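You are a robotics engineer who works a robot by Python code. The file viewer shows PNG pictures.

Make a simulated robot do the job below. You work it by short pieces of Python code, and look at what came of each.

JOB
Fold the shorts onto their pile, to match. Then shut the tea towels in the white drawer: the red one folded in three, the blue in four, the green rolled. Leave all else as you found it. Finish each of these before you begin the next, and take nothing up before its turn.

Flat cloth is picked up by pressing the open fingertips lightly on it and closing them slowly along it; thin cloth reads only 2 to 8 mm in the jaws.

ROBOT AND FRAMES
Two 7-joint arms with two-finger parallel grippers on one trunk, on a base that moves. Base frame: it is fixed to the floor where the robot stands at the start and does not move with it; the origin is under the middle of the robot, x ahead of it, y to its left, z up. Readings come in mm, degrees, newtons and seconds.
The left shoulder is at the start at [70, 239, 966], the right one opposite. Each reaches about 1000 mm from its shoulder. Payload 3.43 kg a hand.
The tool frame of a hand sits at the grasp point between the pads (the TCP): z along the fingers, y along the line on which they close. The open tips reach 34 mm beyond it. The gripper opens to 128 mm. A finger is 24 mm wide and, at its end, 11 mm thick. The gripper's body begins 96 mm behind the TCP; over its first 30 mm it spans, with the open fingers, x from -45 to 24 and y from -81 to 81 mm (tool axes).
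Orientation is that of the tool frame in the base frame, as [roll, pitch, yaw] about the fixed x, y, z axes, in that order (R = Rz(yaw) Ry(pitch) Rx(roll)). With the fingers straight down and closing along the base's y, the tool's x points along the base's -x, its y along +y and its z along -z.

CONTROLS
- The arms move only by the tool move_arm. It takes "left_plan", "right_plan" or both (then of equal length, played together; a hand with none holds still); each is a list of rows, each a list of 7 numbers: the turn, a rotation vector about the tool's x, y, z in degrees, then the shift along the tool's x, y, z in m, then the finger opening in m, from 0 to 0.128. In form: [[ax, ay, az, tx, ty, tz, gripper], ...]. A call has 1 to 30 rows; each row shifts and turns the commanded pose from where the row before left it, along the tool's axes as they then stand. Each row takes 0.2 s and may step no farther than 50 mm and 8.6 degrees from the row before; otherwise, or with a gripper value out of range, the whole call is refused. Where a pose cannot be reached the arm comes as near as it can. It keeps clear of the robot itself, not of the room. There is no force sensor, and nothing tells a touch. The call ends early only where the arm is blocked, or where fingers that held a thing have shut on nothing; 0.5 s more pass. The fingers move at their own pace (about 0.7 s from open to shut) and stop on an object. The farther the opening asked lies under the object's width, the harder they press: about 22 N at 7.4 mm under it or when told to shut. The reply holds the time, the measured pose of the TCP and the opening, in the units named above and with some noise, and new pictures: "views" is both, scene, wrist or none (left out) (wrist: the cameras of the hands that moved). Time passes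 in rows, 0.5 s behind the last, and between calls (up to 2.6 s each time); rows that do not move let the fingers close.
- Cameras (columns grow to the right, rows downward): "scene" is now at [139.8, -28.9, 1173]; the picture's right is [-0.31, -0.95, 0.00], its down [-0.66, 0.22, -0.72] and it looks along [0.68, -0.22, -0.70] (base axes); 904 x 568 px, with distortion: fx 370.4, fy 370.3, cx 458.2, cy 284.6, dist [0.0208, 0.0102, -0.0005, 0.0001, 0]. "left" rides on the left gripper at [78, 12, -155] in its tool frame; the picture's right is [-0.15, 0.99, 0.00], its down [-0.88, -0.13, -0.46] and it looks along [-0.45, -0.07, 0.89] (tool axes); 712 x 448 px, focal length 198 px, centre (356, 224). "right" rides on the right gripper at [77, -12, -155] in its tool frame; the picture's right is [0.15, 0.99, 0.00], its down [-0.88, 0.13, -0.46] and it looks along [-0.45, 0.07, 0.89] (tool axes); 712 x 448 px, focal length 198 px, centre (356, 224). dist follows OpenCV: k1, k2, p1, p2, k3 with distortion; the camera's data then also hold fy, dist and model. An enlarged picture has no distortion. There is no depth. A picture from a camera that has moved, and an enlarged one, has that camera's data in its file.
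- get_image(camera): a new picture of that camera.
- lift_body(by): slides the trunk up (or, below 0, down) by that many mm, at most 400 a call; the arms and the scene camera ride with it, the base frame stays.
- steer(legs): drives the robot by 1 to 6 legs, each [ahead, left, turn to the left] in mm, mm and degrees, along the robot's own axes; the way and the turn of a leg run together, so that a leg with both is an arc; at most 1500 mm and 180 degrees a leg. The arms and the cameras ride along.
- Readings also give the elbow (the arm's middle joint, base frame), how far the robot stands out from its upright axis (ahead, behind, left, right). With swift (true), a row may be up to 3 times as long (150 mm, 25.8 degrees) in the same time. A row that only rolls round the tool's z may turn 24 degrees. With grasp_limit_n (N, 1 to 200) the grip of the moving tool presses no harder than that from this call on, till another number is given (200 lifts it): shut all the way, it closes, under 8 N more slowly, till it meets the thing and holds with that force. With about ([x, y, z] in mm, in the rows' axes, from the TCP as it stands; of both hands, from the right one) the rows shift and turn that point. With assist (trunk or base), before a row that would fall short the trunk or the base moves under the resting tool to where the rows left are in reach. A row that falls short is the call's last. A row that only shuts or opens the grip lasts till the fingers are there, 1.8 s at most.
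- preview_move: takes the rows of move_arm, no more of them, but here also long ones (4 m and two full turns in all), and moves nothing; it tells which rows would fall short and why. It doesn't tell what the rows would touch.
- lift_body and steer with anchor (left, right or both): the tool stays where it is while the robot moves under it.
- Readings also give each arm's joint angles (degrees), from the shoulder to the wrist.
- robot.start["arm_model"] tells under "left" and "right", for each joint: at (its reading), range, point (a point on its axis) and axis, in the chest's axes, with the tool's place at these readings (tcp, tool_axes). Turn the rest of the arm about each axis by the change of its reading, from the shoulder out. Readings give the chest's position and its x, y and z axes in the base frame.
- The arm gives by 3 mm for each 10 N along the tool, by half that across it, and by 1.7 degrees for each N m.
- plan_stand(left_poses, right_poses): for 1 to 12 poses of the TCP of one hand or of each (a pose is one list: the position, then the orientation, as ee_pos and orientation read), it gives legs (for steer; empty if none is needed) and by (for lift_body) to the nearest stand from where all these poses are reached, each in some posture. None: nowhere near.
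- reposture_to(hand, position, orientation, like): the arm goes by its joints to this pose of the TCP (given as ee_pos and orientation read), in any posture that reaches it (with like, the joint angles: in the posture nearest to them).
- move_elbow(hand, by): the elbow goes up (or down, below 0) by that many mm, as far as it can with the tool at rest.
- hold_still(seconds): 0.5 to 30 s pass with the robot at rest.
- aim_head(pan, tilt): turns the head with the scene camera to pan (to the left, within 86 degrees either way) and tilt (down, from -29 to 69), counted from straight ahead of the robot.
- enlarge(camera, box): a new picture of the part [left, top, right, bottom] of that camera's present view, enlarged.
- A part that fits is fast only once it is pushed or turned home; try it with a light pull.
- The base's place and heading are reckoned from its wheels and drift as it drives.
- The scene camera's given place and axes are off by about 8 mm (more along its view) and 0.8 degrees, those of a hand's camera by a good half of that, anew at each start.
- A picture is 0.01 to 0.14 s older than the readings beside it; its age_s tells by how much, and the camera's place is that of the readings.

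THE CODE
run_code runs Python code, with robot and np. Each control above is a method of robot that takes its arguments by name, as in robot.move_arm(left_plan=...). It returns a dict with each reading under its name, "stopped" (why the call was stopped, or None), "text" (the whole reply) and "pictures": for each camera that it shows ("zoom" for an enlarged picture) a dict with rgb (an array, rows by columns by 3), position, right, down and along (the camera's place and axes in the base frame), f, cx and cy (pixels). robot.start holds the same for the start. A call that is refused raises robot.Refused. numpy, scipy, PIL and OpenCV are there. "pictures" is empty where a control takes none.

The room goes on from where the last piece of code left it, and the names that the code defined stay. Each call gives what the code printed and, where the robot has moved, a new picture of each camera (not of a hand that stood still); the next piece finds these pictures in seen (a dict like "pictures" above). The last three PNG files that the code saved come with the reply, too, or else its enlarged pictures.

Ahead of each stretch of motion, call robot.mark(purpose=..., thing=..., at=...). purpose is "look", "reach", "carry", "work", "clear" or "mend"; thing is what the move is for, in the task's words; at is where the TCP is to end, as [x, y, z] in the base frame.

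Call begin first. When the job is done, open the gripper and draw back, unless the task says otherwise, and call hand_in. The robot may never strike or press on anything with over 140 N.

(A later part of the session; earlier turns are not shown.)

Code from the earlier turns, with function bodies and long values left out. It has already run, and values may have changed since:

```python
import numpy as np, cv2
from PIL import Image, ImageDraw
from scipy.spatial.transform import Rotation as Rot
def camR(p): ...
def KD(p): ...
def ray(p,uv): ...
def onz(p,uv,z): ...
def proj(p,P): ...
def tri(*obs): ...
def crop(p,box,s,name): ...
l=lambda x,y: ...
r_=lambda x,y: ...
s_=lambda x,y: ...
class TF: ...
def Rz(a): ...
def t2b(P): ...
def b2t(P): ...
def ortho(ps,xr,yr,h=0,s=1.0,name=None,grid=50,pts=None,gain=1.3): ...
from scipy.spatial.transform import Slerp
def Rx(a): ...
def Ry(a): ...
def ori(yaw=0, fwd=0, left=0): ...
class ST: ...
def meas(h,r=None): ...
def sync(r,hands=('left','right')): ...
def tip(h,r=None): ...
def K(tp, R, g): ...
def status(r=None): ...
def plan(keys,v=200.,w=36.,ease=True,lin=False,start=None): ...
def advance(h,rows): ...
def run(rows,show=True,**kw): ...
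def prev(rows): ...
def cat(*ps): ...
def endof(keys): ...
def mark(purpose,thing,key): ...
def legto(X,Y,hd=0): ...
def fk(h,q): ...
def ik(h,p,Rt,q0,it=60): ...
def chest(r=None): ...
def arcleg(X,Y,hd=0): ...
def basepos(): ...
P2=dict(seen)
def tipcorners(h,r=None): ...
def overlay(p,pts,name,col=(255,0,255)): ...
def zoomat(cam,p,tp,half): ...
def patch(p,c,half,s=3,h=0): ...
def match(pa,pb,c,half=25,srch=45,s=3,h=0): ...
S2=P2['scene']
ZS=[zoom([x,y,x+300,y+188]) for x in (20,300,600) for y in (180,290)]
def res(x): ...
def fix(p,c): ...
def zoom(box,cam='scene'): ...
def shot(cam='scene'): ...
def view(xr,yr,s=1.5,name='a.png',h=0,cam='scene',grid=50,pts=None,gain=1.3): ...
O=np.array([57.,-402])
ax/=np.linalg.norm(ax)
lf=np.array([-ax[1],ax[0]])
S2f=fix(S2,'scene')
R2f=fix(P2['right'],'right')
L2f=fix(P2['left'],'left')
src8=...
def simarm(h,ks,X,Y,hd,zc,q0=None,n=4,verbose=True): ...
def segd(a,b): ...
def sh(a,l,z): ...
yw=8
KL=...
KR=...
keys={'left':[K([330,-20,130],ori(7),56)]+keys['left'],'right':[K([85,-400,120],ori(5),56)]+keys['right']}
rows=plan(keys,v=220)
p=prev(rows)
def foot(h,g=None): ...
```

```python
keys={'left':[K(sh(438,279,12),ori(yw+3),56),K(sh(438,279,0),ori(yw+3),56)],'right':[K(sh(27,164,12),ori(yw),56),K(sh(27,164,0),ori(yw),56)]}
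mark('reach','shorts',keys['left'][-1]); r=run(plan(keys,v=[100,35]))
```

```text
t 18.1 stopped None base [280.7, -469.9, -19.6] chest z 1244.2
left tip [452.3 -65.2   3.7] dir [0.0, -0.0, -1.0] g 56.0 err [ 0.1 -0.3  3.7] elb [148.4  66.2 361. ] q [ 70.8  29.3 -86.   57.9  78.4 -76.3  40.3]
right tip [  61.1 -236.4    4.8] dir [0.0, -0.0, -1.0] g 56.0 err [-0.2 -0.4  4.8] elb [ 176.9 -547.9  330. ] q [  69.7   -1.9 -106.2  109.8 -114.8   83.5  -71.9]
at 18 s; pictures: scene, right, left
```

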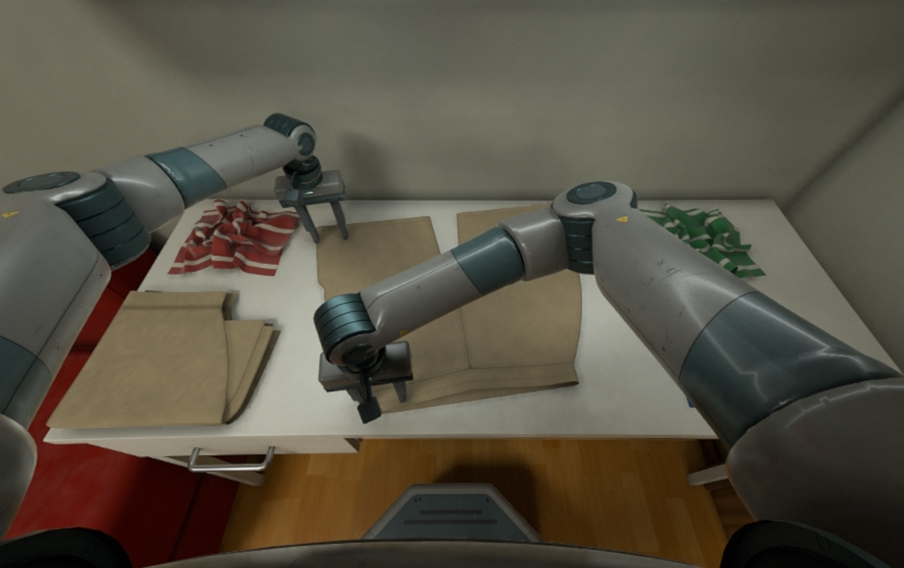

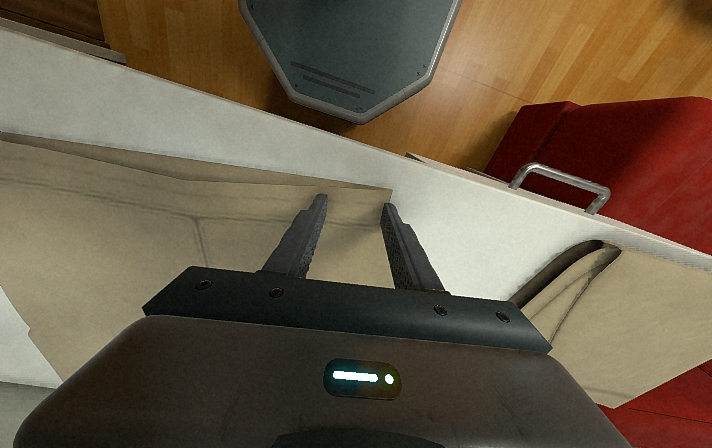

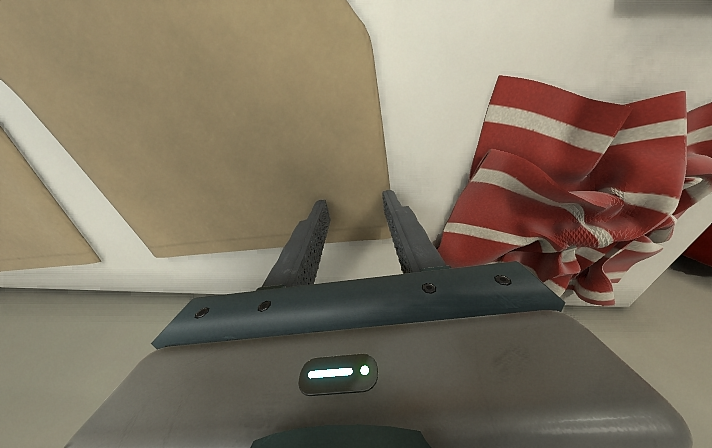

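```python
src9=r'''
def closing(hs,step=7,up=0.,extra=2):
    g0=max(ST.g[h] for h in hs); n=int(np.ceil(g0/step)); rows={}
    for h in hs:
        R=ST.cmd[h][1]; d=R.T@np.array([0,0,up/1000.])
        rows[h]=[[0,0,0,*(map(float,d if i==0 else d*0)),float(ST.g[h]*(1-(i+1)/n))/1000] for i in range(n)]+[[0,0,0,0,0,0,0.]]*extra
    return rows
def wz(h,name,box=(256,130,456,256)):
    z=zoom(box,h); Image.fromarray(z['rgb']).save(name); return z
'''
open('h.py','a').write(src9); exec(src9)
mark('work','shorts',ST.cmd['left']); r=run(closing(['left','right'],up=1.5,extra=1))
wz('left','a.png');wz('right','b.png');
```

```text
t 20.6 stopped None base [280.7, -469.9, -19.6] chest z 1243.8
left tip [452.4 -66.1   3.9] dir [0.01, -0.01, -1.0] g 11.2 err [-0.1 -0.9  2.4] elb [148.   67.1 360. ] q [ 70.7  29.5 -85.7  58.1  78.5 -76.2  40.2]
right tip [  62.  -236.3    5.8] dir [0.01, -0.0, -1.0] g 8.0 err [ 0.7 -0.6  4.3] elb [ 176.9 -547.9  330. ] q [  69.8   -1.9 -106.2  110.  -114.8   83.6  -71.7]
at 21 s; pictures: scene, right, left, a.png, b.png
```

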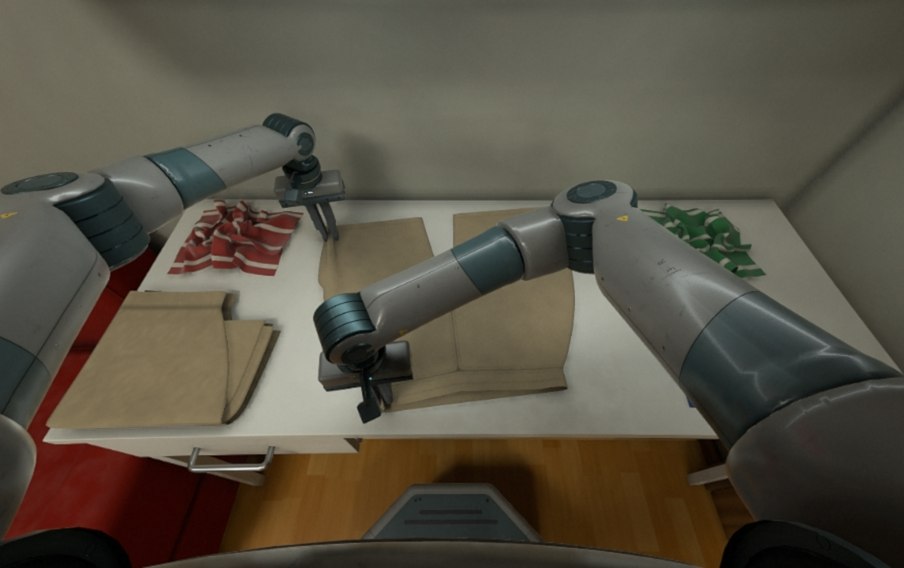

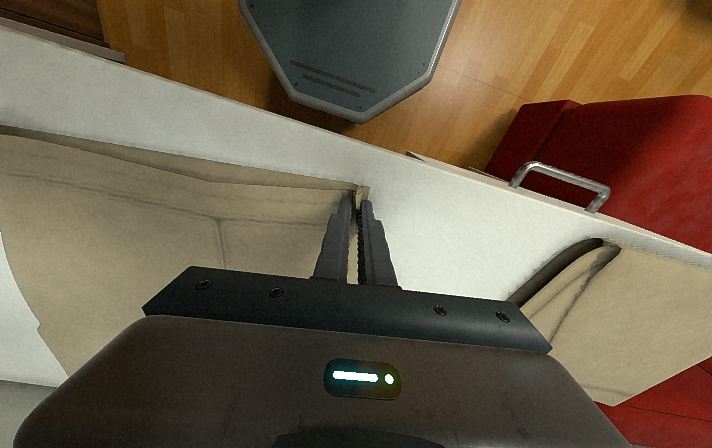

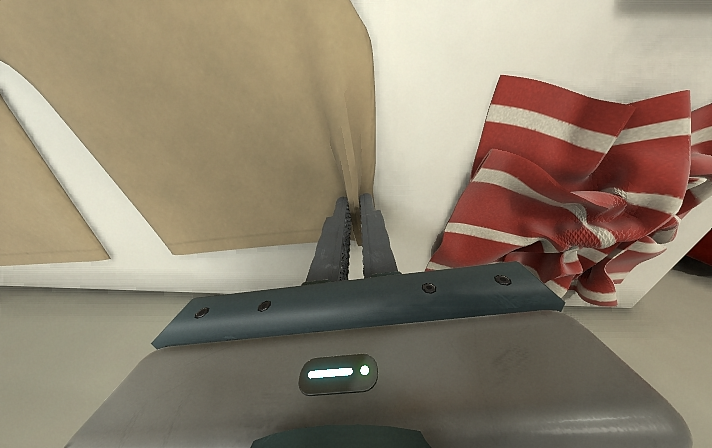

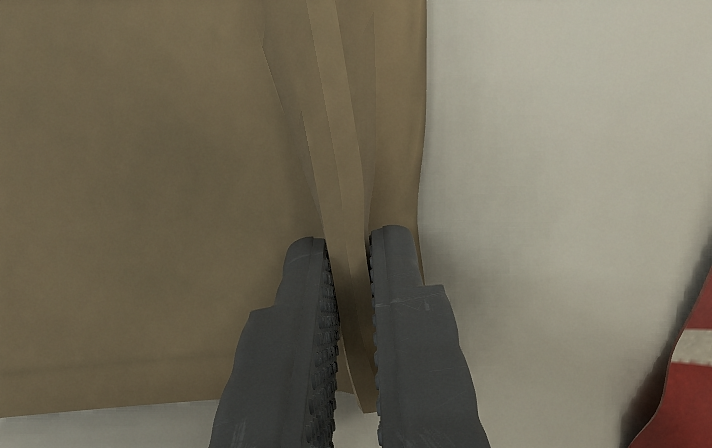

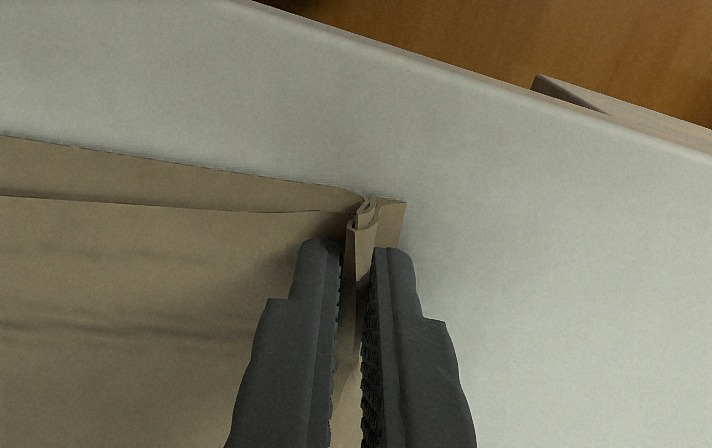

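```python
zs=view((-20,610),(-700,20),s=1.6,h=3)
```

```text
at 21 s; pictures: a.png
```

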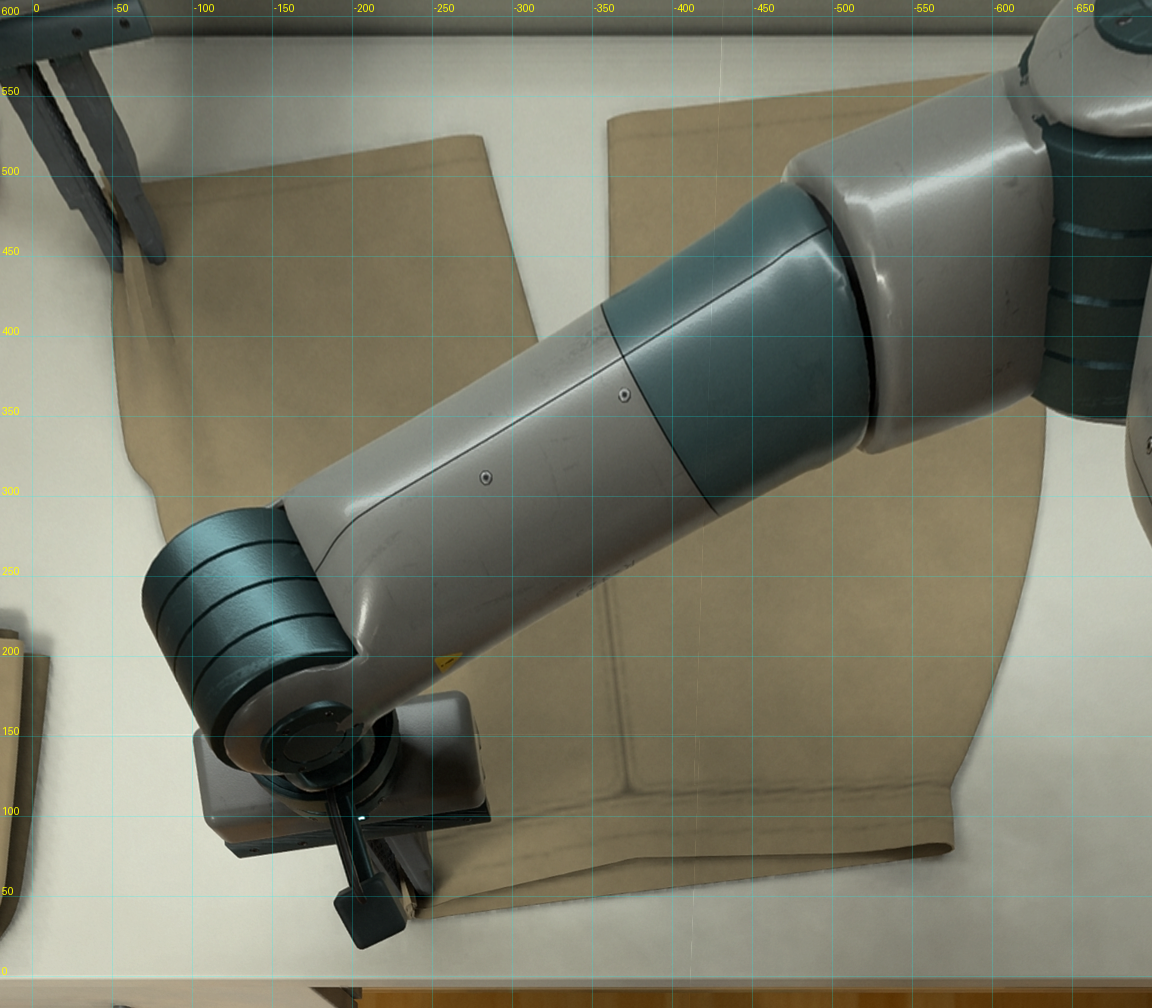

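```python
O=np.array([52.,-379]); yw=6.4; ax=np.array([np.cos(np.radians(yw)),np.sin(np.radians(yw))]); lf=np.array([-ax[1],ax[0]])
for h in('left','right'): d=tip(h)[:2]-O; print(d@ax,d@lf)
keys={'left':[K(sh(433,245,55),ori(9,2),0),K(sh(433,180,120),ori(8,5),0),K(sh(433,95,150),ori(yw,10),0)],
      'right':[K(sh(25,132,30),ori(8),0),K(sh(25,113,58),ori(7),0),K(sh(25,88,76),ori(yw,0,5),0)]}
rows=plan(keys,v=130); p=prev(rows)
if 'every row' in p['text']:
    mark('work','shorts',keys['left'][-1]); r=run(rows)
```

```text
432.8109550477924 266.3348773409212
25.87192896064007 140.67387978531173
11 rows: every row is in reach
t 23.5 stopped None base [280.7, -469.9, -19.6] chest z 1243.6
left tip [ 471.4 -236.6  150.7] dir [0.17, 0.01, -0.98] g 10.8 err [-0.4  0.   0.7] elb [187.5   5.7 429. ] q [ 81.7  20.7 -85.5  73.4  73.4 -83.7  59.3]
right tip [  67.5 -289.2   75.8] dir [-0.01, 0.08, -1.0] g 6.3 err [ 0.3 -0.5 -0.2] elb [ 191.4 -625.5  369. ] q [  74.9    8.5 -100.5  124.1 -111.5   83.6  -69.3]
at 24 s; pictures: scene, right, left
```

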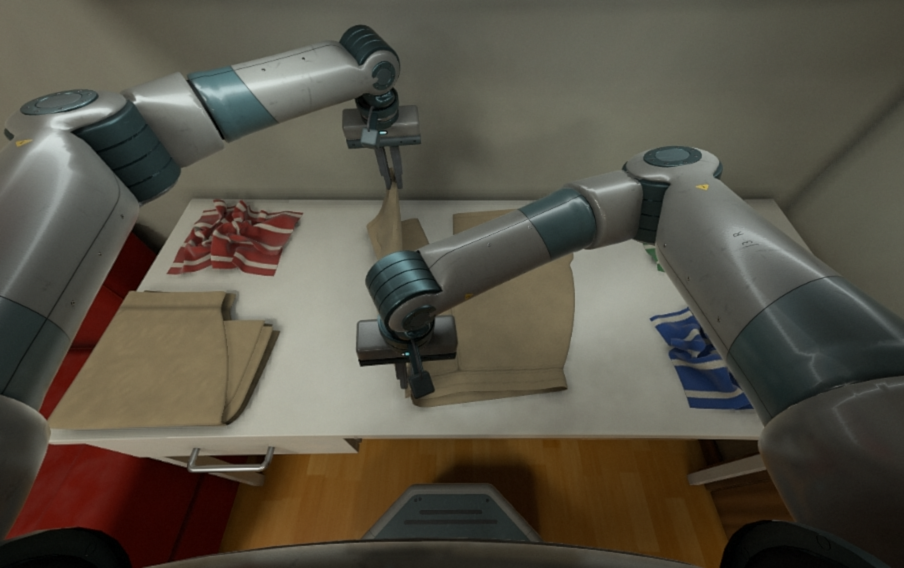

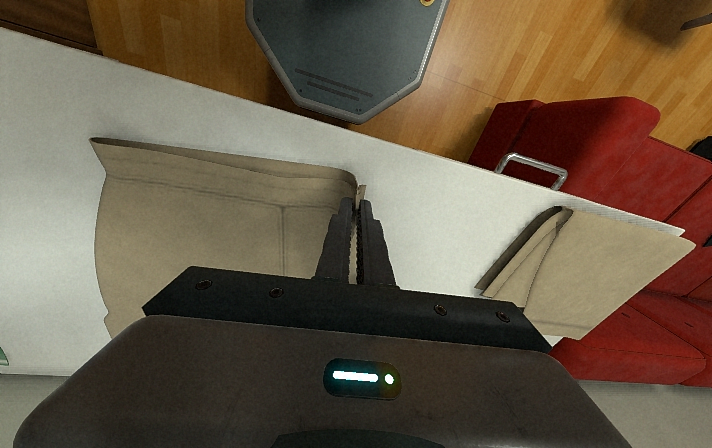

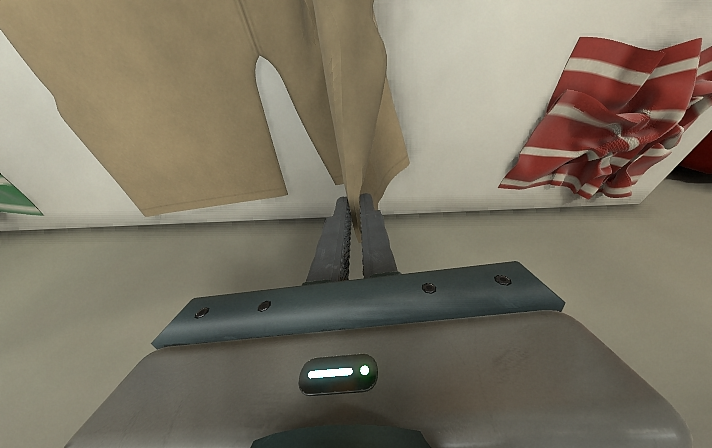

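```python
REF=[fix(S2,'scene')]+[fix(z,'scene') for z in ZS]; REFTF=(TF.ang,TF.o.copy())
refim=ortho(REF,(-60,660),(-1260,400),s=2,grid=0)
b,hd=basepos(); tgt=b-182*lf; leg=arcleg(*tgt,hd); print(leg)
mark('work','shorts',K(sh(433,-87,150),ori(yw,10),0))
r=robot.steer(legs=[leg]); sync(r); status(); print(basepos())
zs=view((-60,660),(-1230,400),s=0.95,grid=100)
```

```text
[21.234074152078556, -180.7570582160045, 0.0]
t 25.8 stopped None base [235.2, -646.3, -19.6] chest z 1243.6
left tip [ 492.2 -421.9  150.4] dir [0.17, 0.02, -0.98] g 10.8 err [0. 0. 0.] elb [ 209.6 -178.4  429. ] q [ 81.7  20.6 -85.5  73.2  73.4 -83.8  59.3]
right tip [  88.3 -472.9   75.7] dir [-0.01, 0.09, -1.0] g 6.3 err [0. 0. 0.] elb [ 211.2 -809.3  369. ] q [  74.9    8.6 -100.5  124.1 -111.5   83.6  -69.3]
(array([-271.8, -533.7]), -0.3000000000000007)
at 26 s; pictures: scene, right, left, a.png
```

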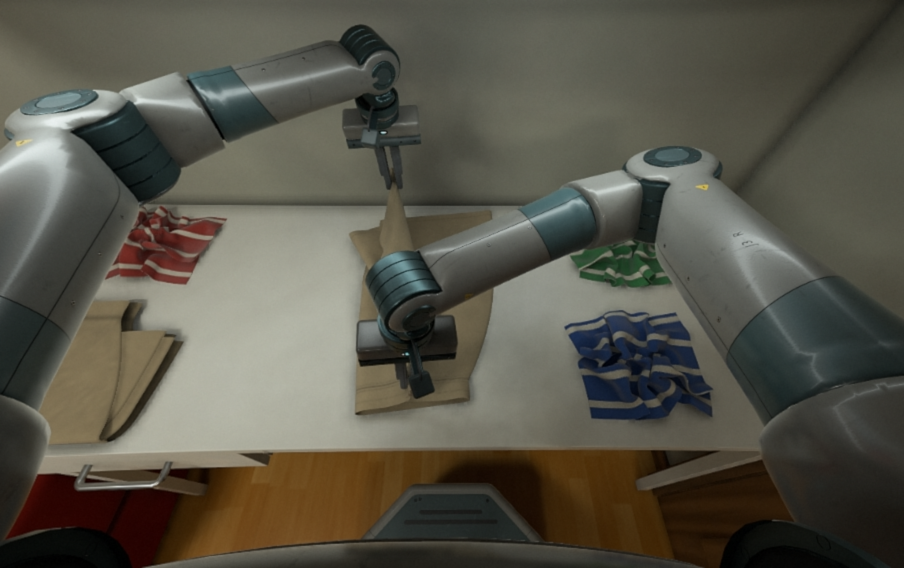

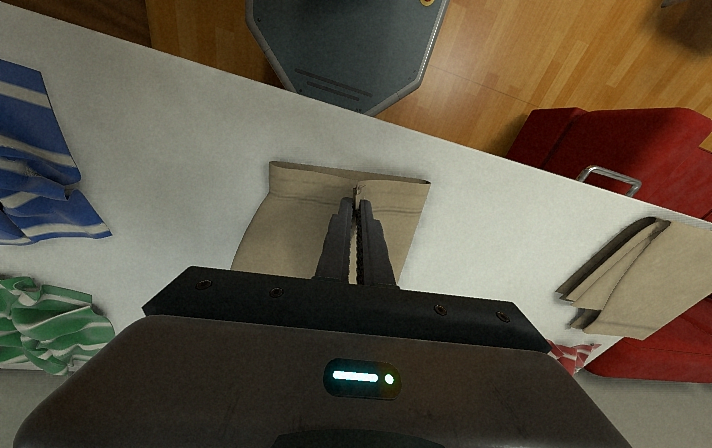

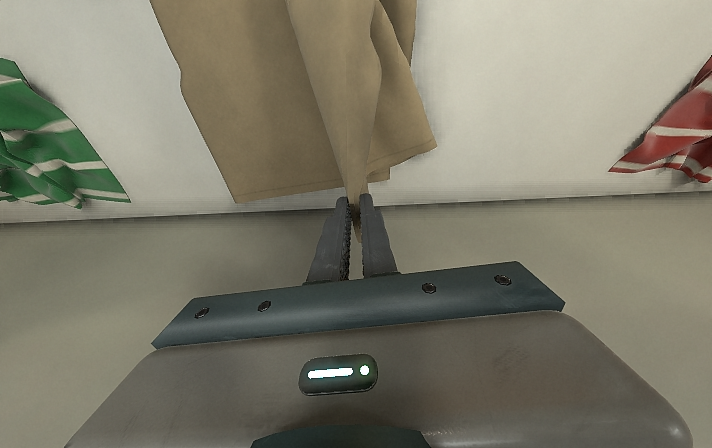

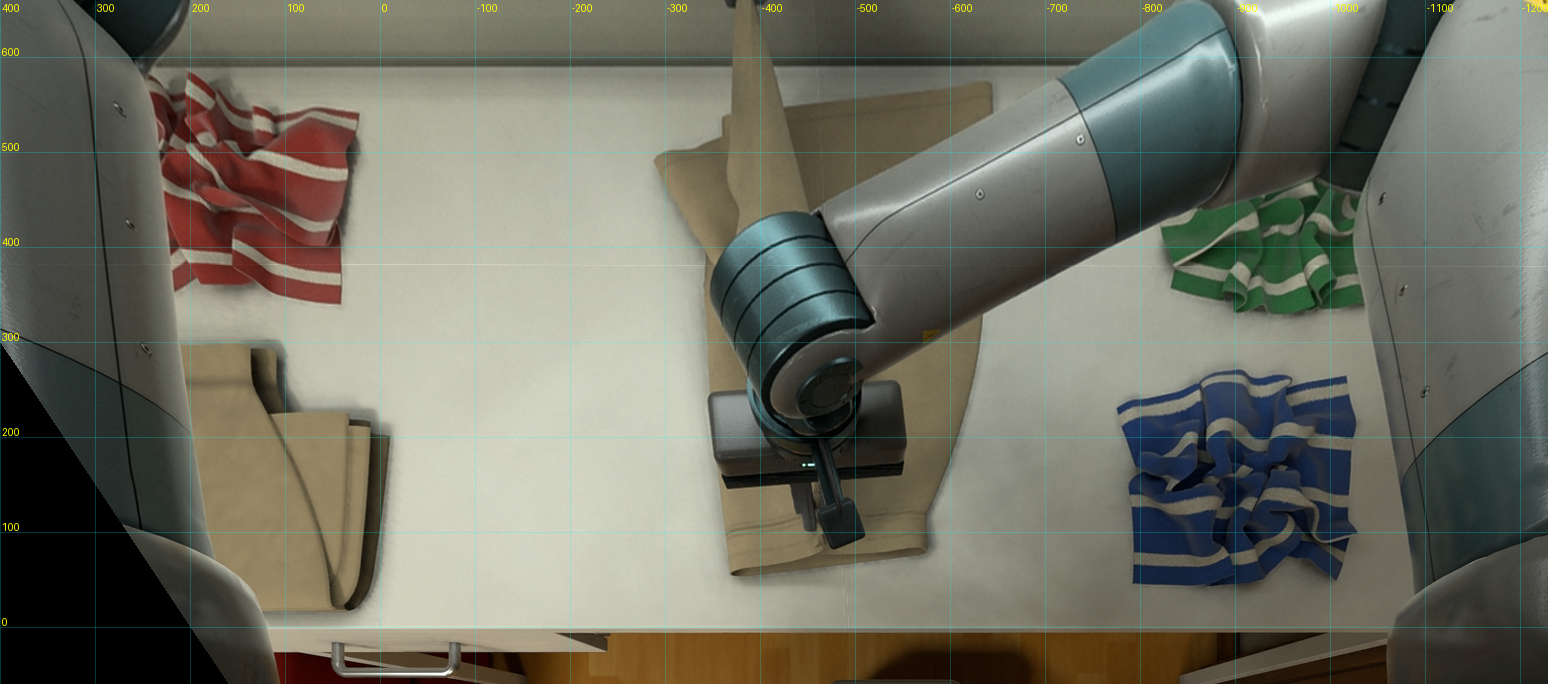

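```python
wz('left','a.png',(200,20,520,222));wz('scene','b.png',(320,170,500,283));wz('right','c.png',(230,120,470,270));
```

```text
at 26 s; pictures: a.png, b.png, c.png
```

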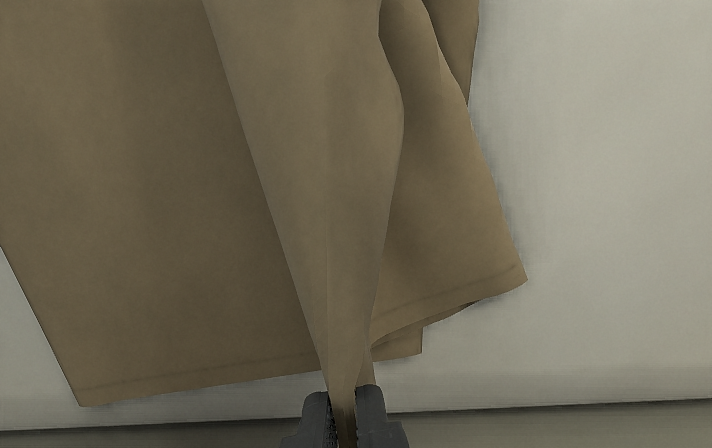

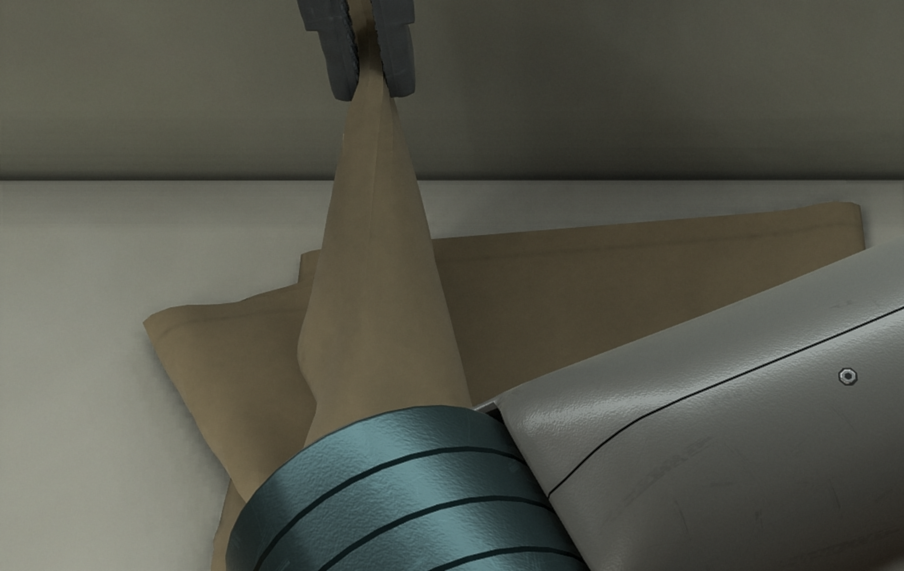

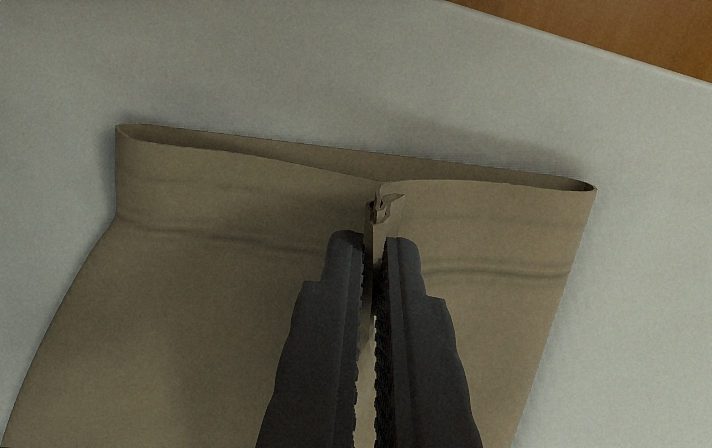

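```python
keys={'left':[K(sh(433,-160,135),ori(yw,15,5),0),K(sh(433,-222,75),ori(yw,20,12),0),K(sh(433,-250,16),ori(yw,24,16),0)],
      'right':[K(sh(24,-107,60),ori(yw,0,15),0),K(sh(24,-124,38),ori(yw,0,26),0),K(sh(24,-134,17),ori(yw,0,35),0)]}
rows=plan(keys,v=110); p=prev(rows)
if 'every row' in p['text']:
    mark('work','shorts',keys['left'][-1]); r=run(rows)
    zs=view((-20,610),(-750,-250),s=1.6,h=5)
```

```text
12 rows: every row is in reach
t 30.3 stopped None base [235.2, -646.2, -19.6] chest z 1243.5
left tip [ 510.3 -578.8   15.9] dir [0.36, 0.32, -0.88] g 10.8 err [ 0.3  0.2 -0.2] elb [ 188.7 -427.2  355. ] q [ 72.  -13.1 -98.2  37.1  52.8 -77.7  70. ]
right tip [  90.5 -508.3   16.7] dir [-0.06, 0.57, -0.82] g 5.9 err [-0.1  1.2 -0.4] elb [ 114.1 -994.8  293. ] q [  59.6   34.9 -100.6  127.2 -127.7   49.2  -89.8]
at 30 s; pictures: scene, right, left, a.png
```

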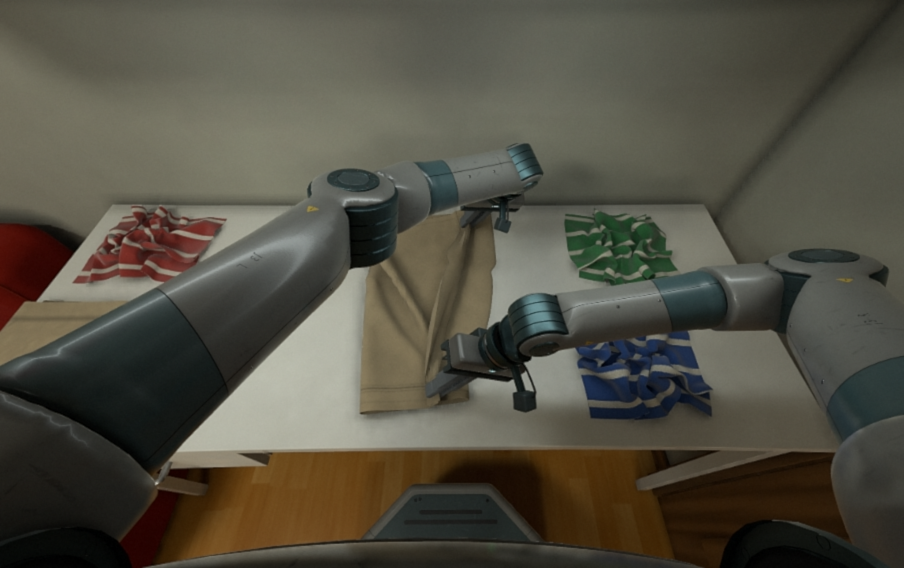

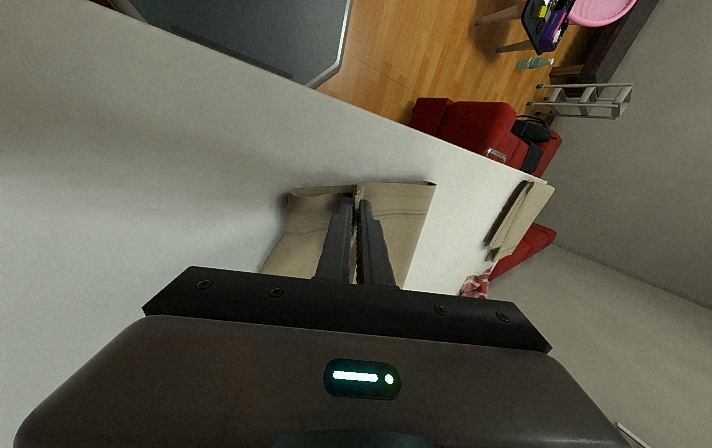

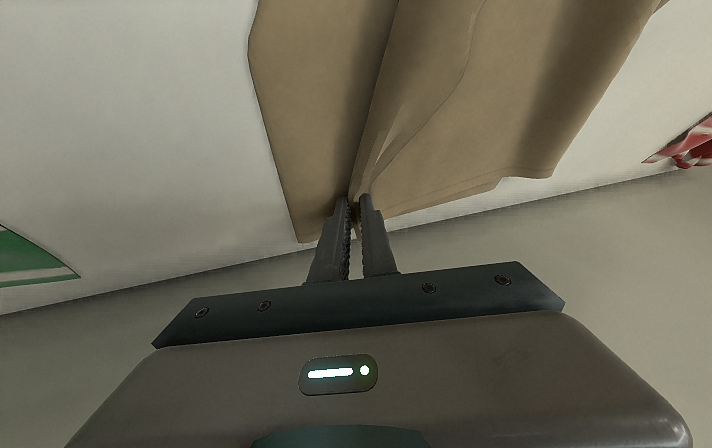

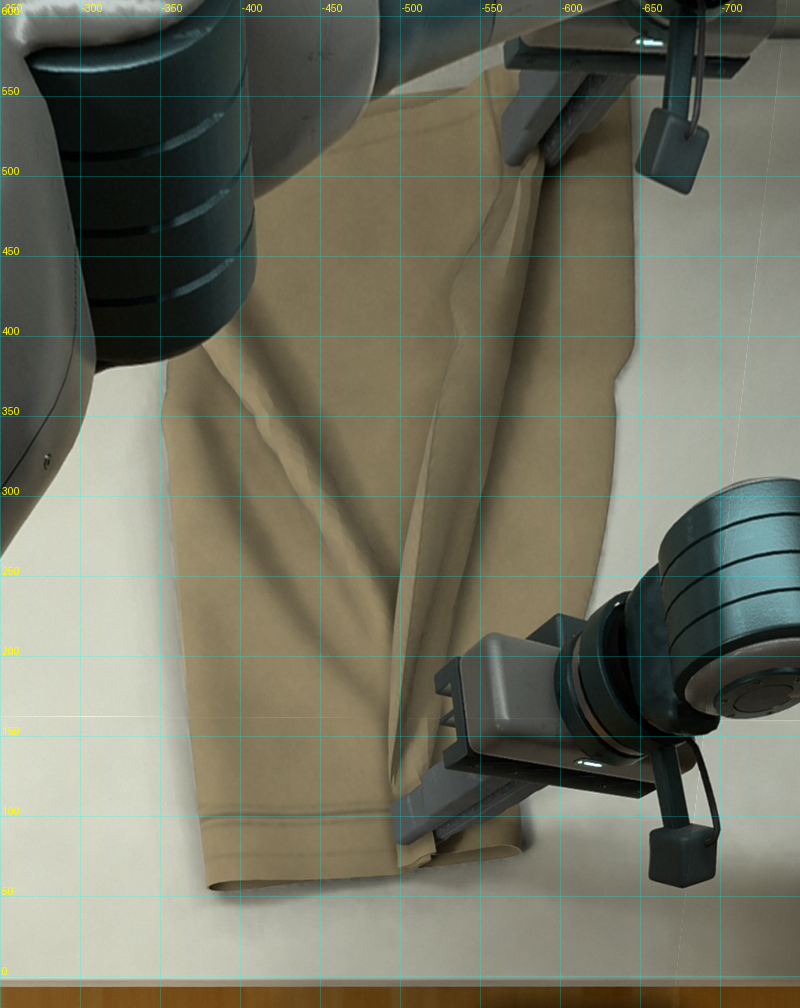

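```python
view((200,610),(-720,-250),s=1.6,name='a.png',cam='left',gain=1.1,h=5)
wz('left','b.png',(256,130,456,256));wz('right','c.png',(256,130,456,256));
```

```text
at 30 s; pictures: a.png, b.png, c.png
```

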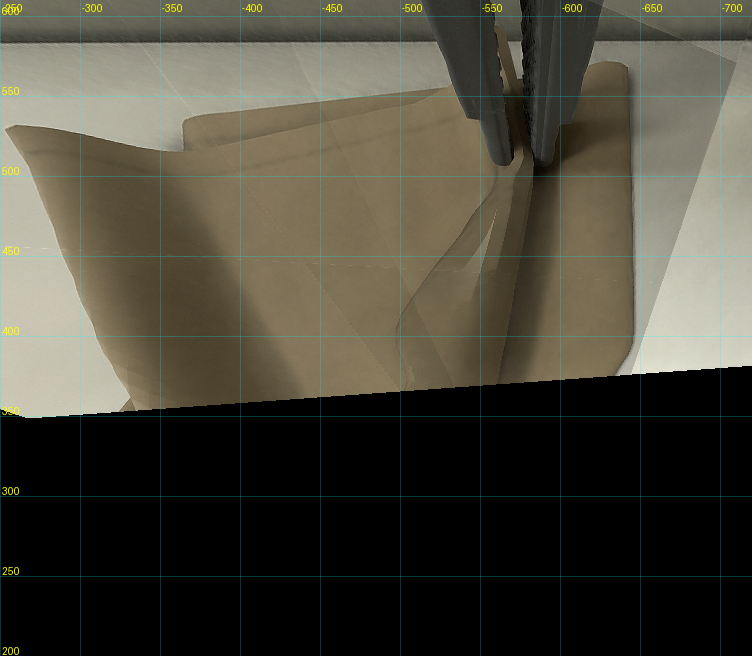

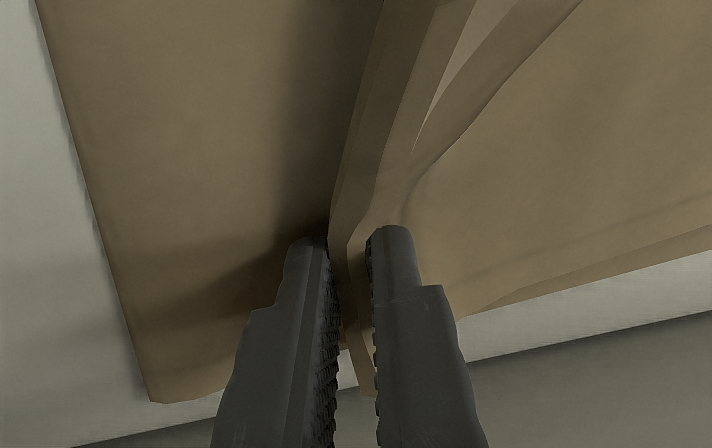

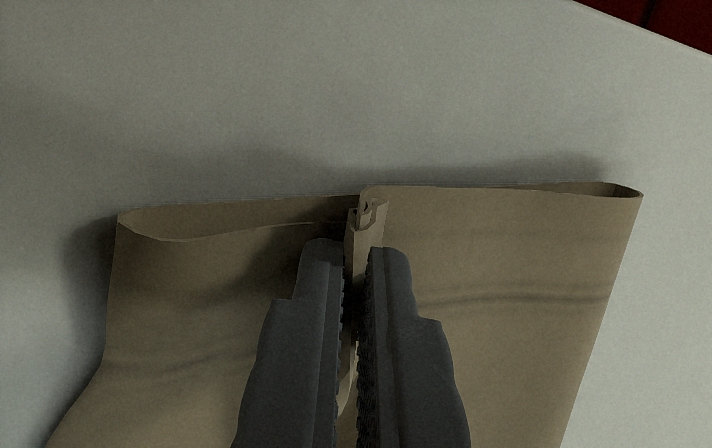

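```python
z=zoom((400,0,712,230),'left'); Image.fromarray(np.clip(z['rgb']*1.4,0,255).astype(np.uint8)).save('a.png'); z=zoom((330,190,540,430)); Image.fromarray(np.clip(z['rgb']*1.4,0,255).astype(np.uint8)).save('b.png')
```

```text
at 30 s; pictures: a.png, b.png
```

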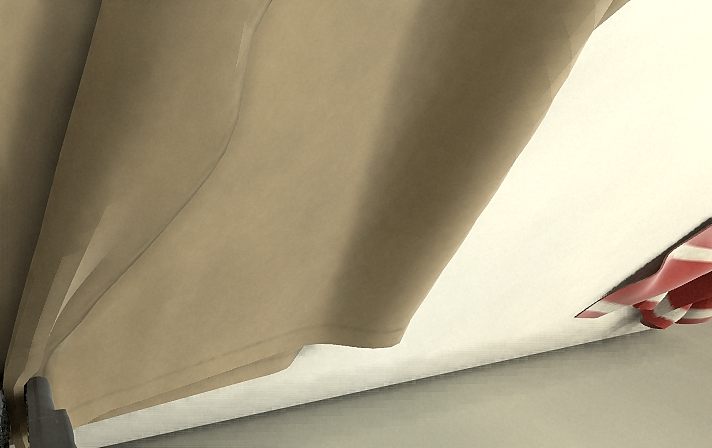

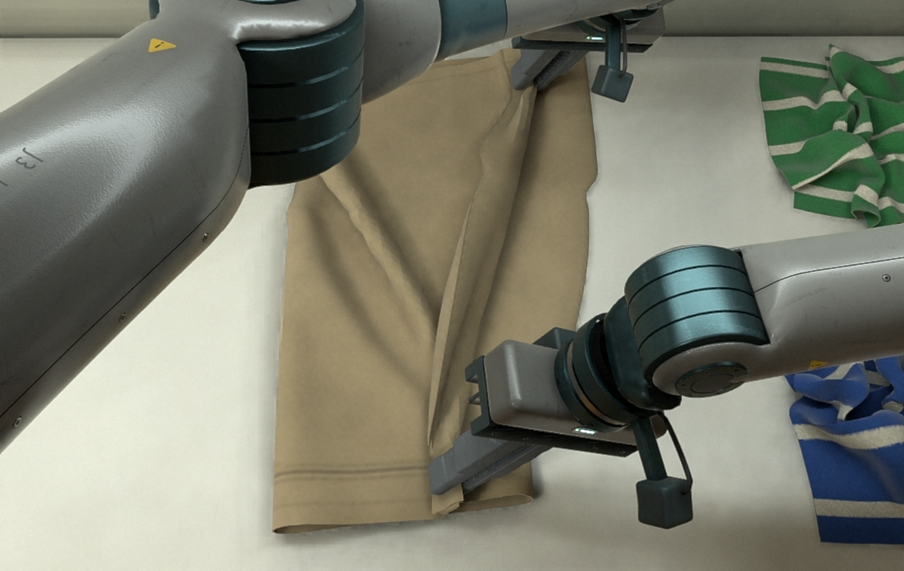

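```python
keys={'left':[K(sh(443,-264,17),ori(yw,27,18),0)],
      'right':[K(sh(29,-139,19),ori(yw,0,42),0)]}
rows=plan(keys,v=40,w=15); p=prev(rows)
if 'every row' in p['text']:
    mark('work','shorts',keys['left'][-1]); r=run(rows)
    zs=view((-20,610),(-750,-250),s=1.6,h=5)
```

```text
4 rows: every row is in reach
t 31.7 stopped None base [235.2, -646.2, -19.6] chest z 1243.5
left tip [ 522.  -592.    16.5] dir [0.39, 0.36, -0.85] g 10.8 err [ 0.2 -0.2 -0.5] elb [ 166.4 -478.5  352. ] q [ 70.7 -20.6 -99.2  23.   51.  -74.3  66.5]
right tip [  96.2 -512.7   18.8] dir [-0.07, 0.67, -0.74] g 5.9 err [ 0.1  1.1 -0.3] elb [   94.6 -1020.7   294. ] q [  58.2   39.  -100.7  125.2 -124.    39.   -97.1]
at 32 s; pictures: scene, right, left, a.png
```

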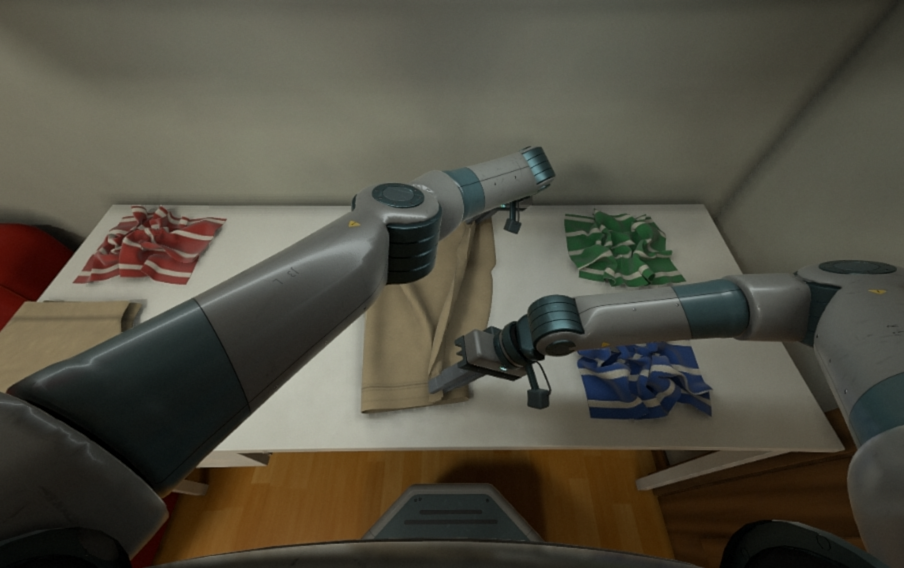

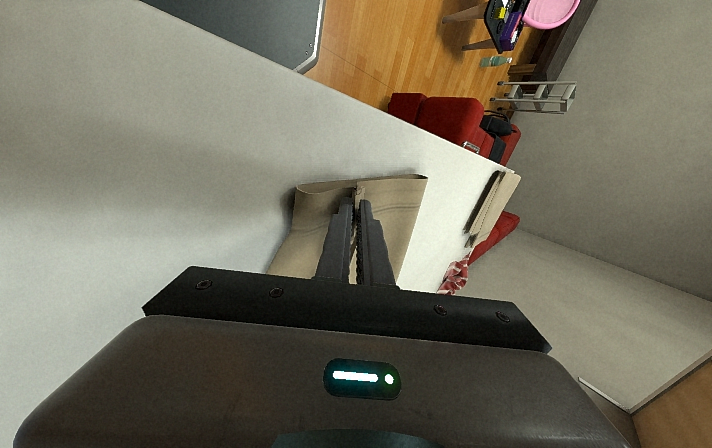

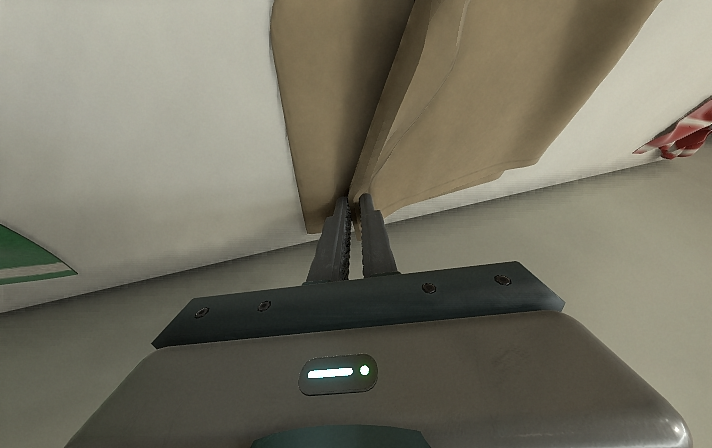

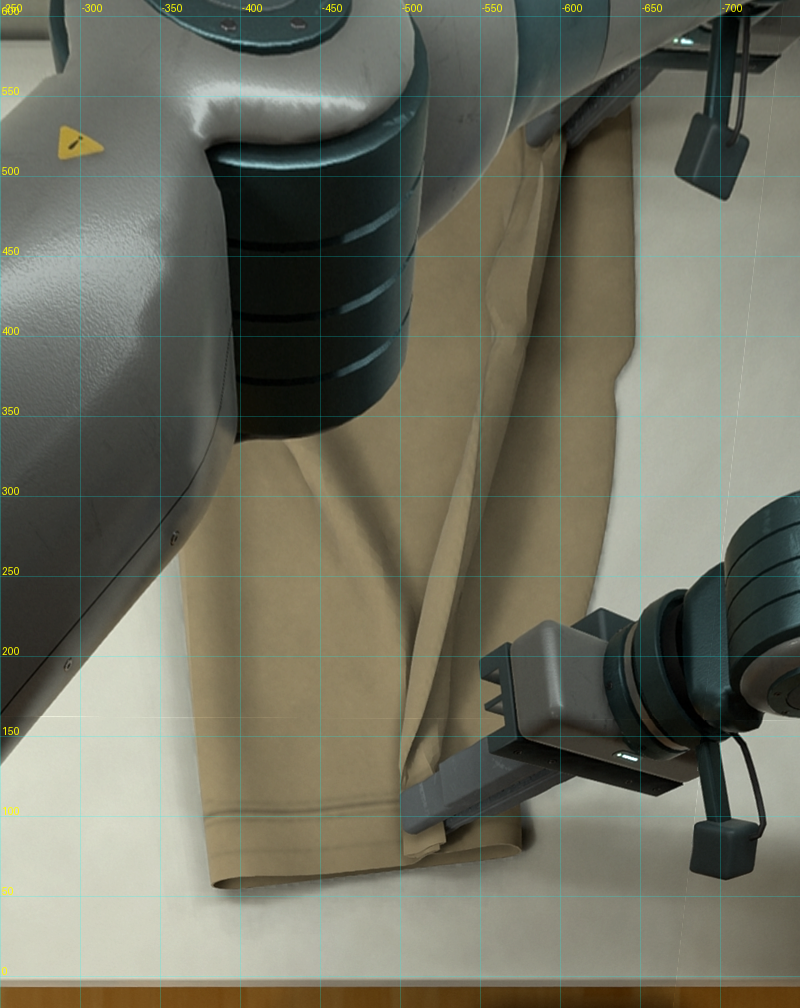

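```python
def back(h,d,g,extra=(0,0,0)):
    p,R=ST.cmd[h]; return (p-d*R[:,2]+Rz(TF.ang)@np.array(extra,float),R,g)
k1={'left':[back('left',3,30,(0,0,3)),back('left',45,34,(0,0,0))],'right':[back('right',3,30,(0,0,5)),back('right',50,34,(0,0,3))]}
k2={'left':[K([400,-480,120],ori(5,18,8),50),K([150,-190,130],ori(0),50)],'right':[K([100,-620,110],ori(4,0,25),50),K([120,-690,130],ori(0,0,10),50)]}
r1=plan(k1,v=[12,90]); r2=plan(k2,v=220,start=endof(k1)); rows=cat(r1,r2); p=prev(rows)
if 'every row' in p['text']:
    mark('clear','shorts',k2['left'][-1]); r=run(rows)
    zs=view((-20,610),(-750,-250),s=1.6,h=5)
```

```text
21 rows: every row is in reach
t 37.5 stopped None base [235.2, -646.2, -19.6] chest z 1243.7
left tip [ 150.1 -188.1  129.5] dir [-0.0, -0.0, -1.0] g 50.0 err [ 0.8  1.8 -0.5] elb [-30.8  96.7 447. ] q [ 76.8  70.8 -90.7 133.4  77.8 -83.2  63.6]
right tip [ 119.4 -688.3  129.9] dir [0.0, 0.17, -0.98] g 49.7 err [-0.2  1.9 -0.1] elb [  109.5 -1069.5   449. ] q [  84.5   47.3 -102.3  140.7 -106.5   72.7  -85.4]
at 37 s; pictures: scene, right, left, a.png
```

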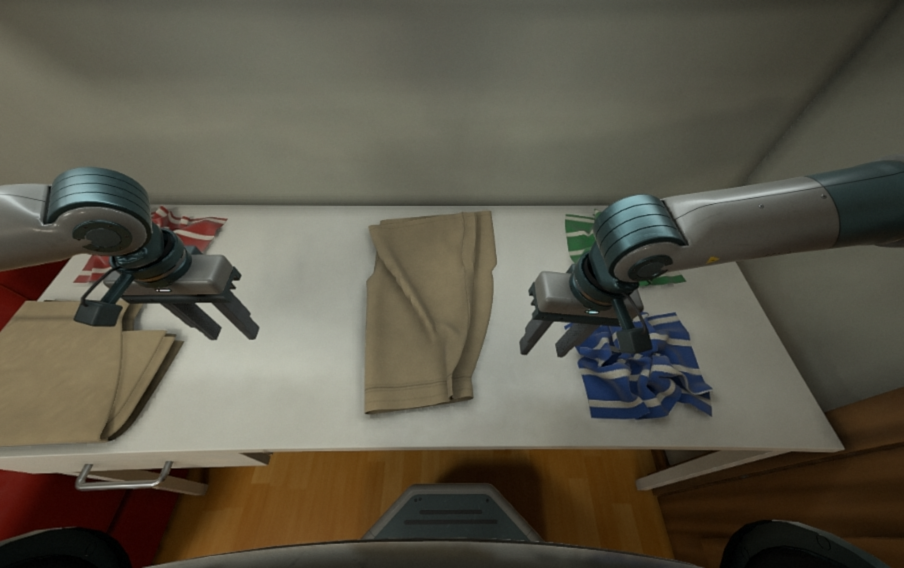

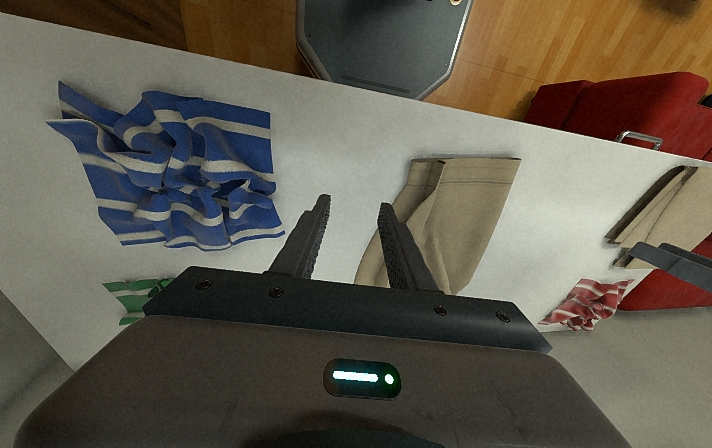

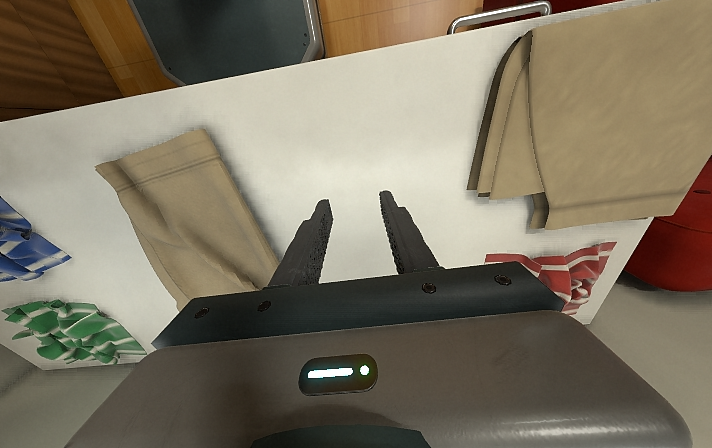

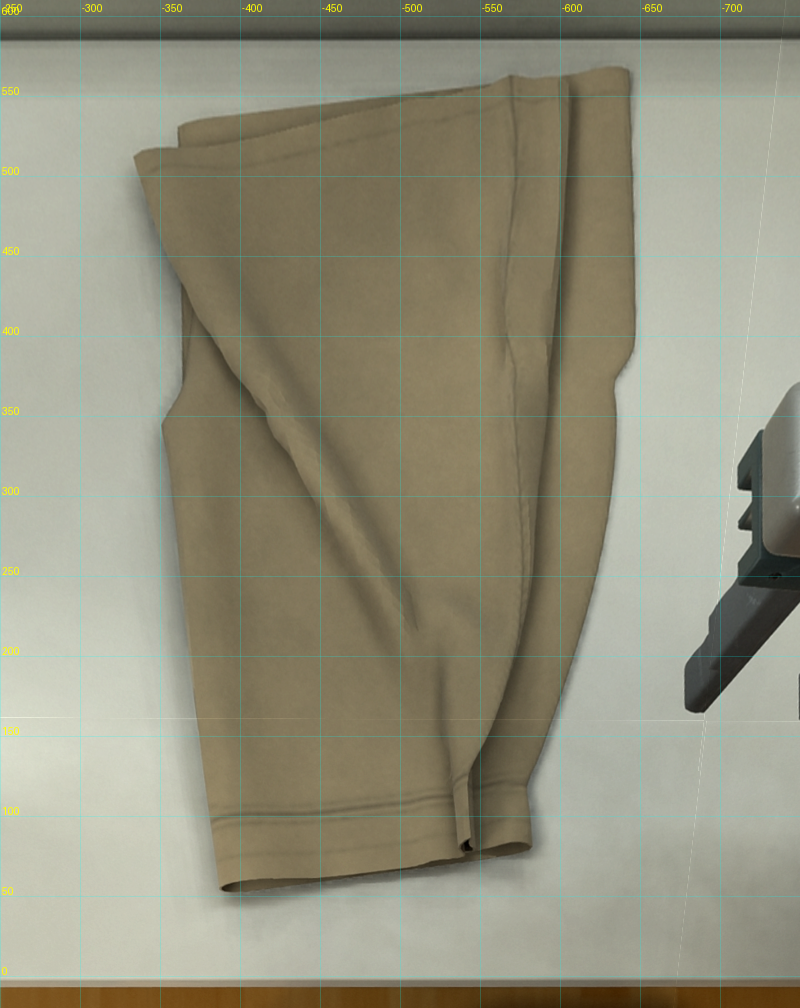

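```python
def wz(h,name,box=(256,130,456,256),gain=1.35):
    z=zoom(box,h); Image.fromarray(np.clip(z['rgb']*gain,0,255).astype(np.uint8)).save(name); return z
za=wz('scene','a.png',(350,200,510,300));zb=wz('scene','b.png',(350,320,510,420));zc=wz('right','c.png',(340,140,540,300));
```

```text
at 37 s; pictures: a.png, b.png, c.png
```

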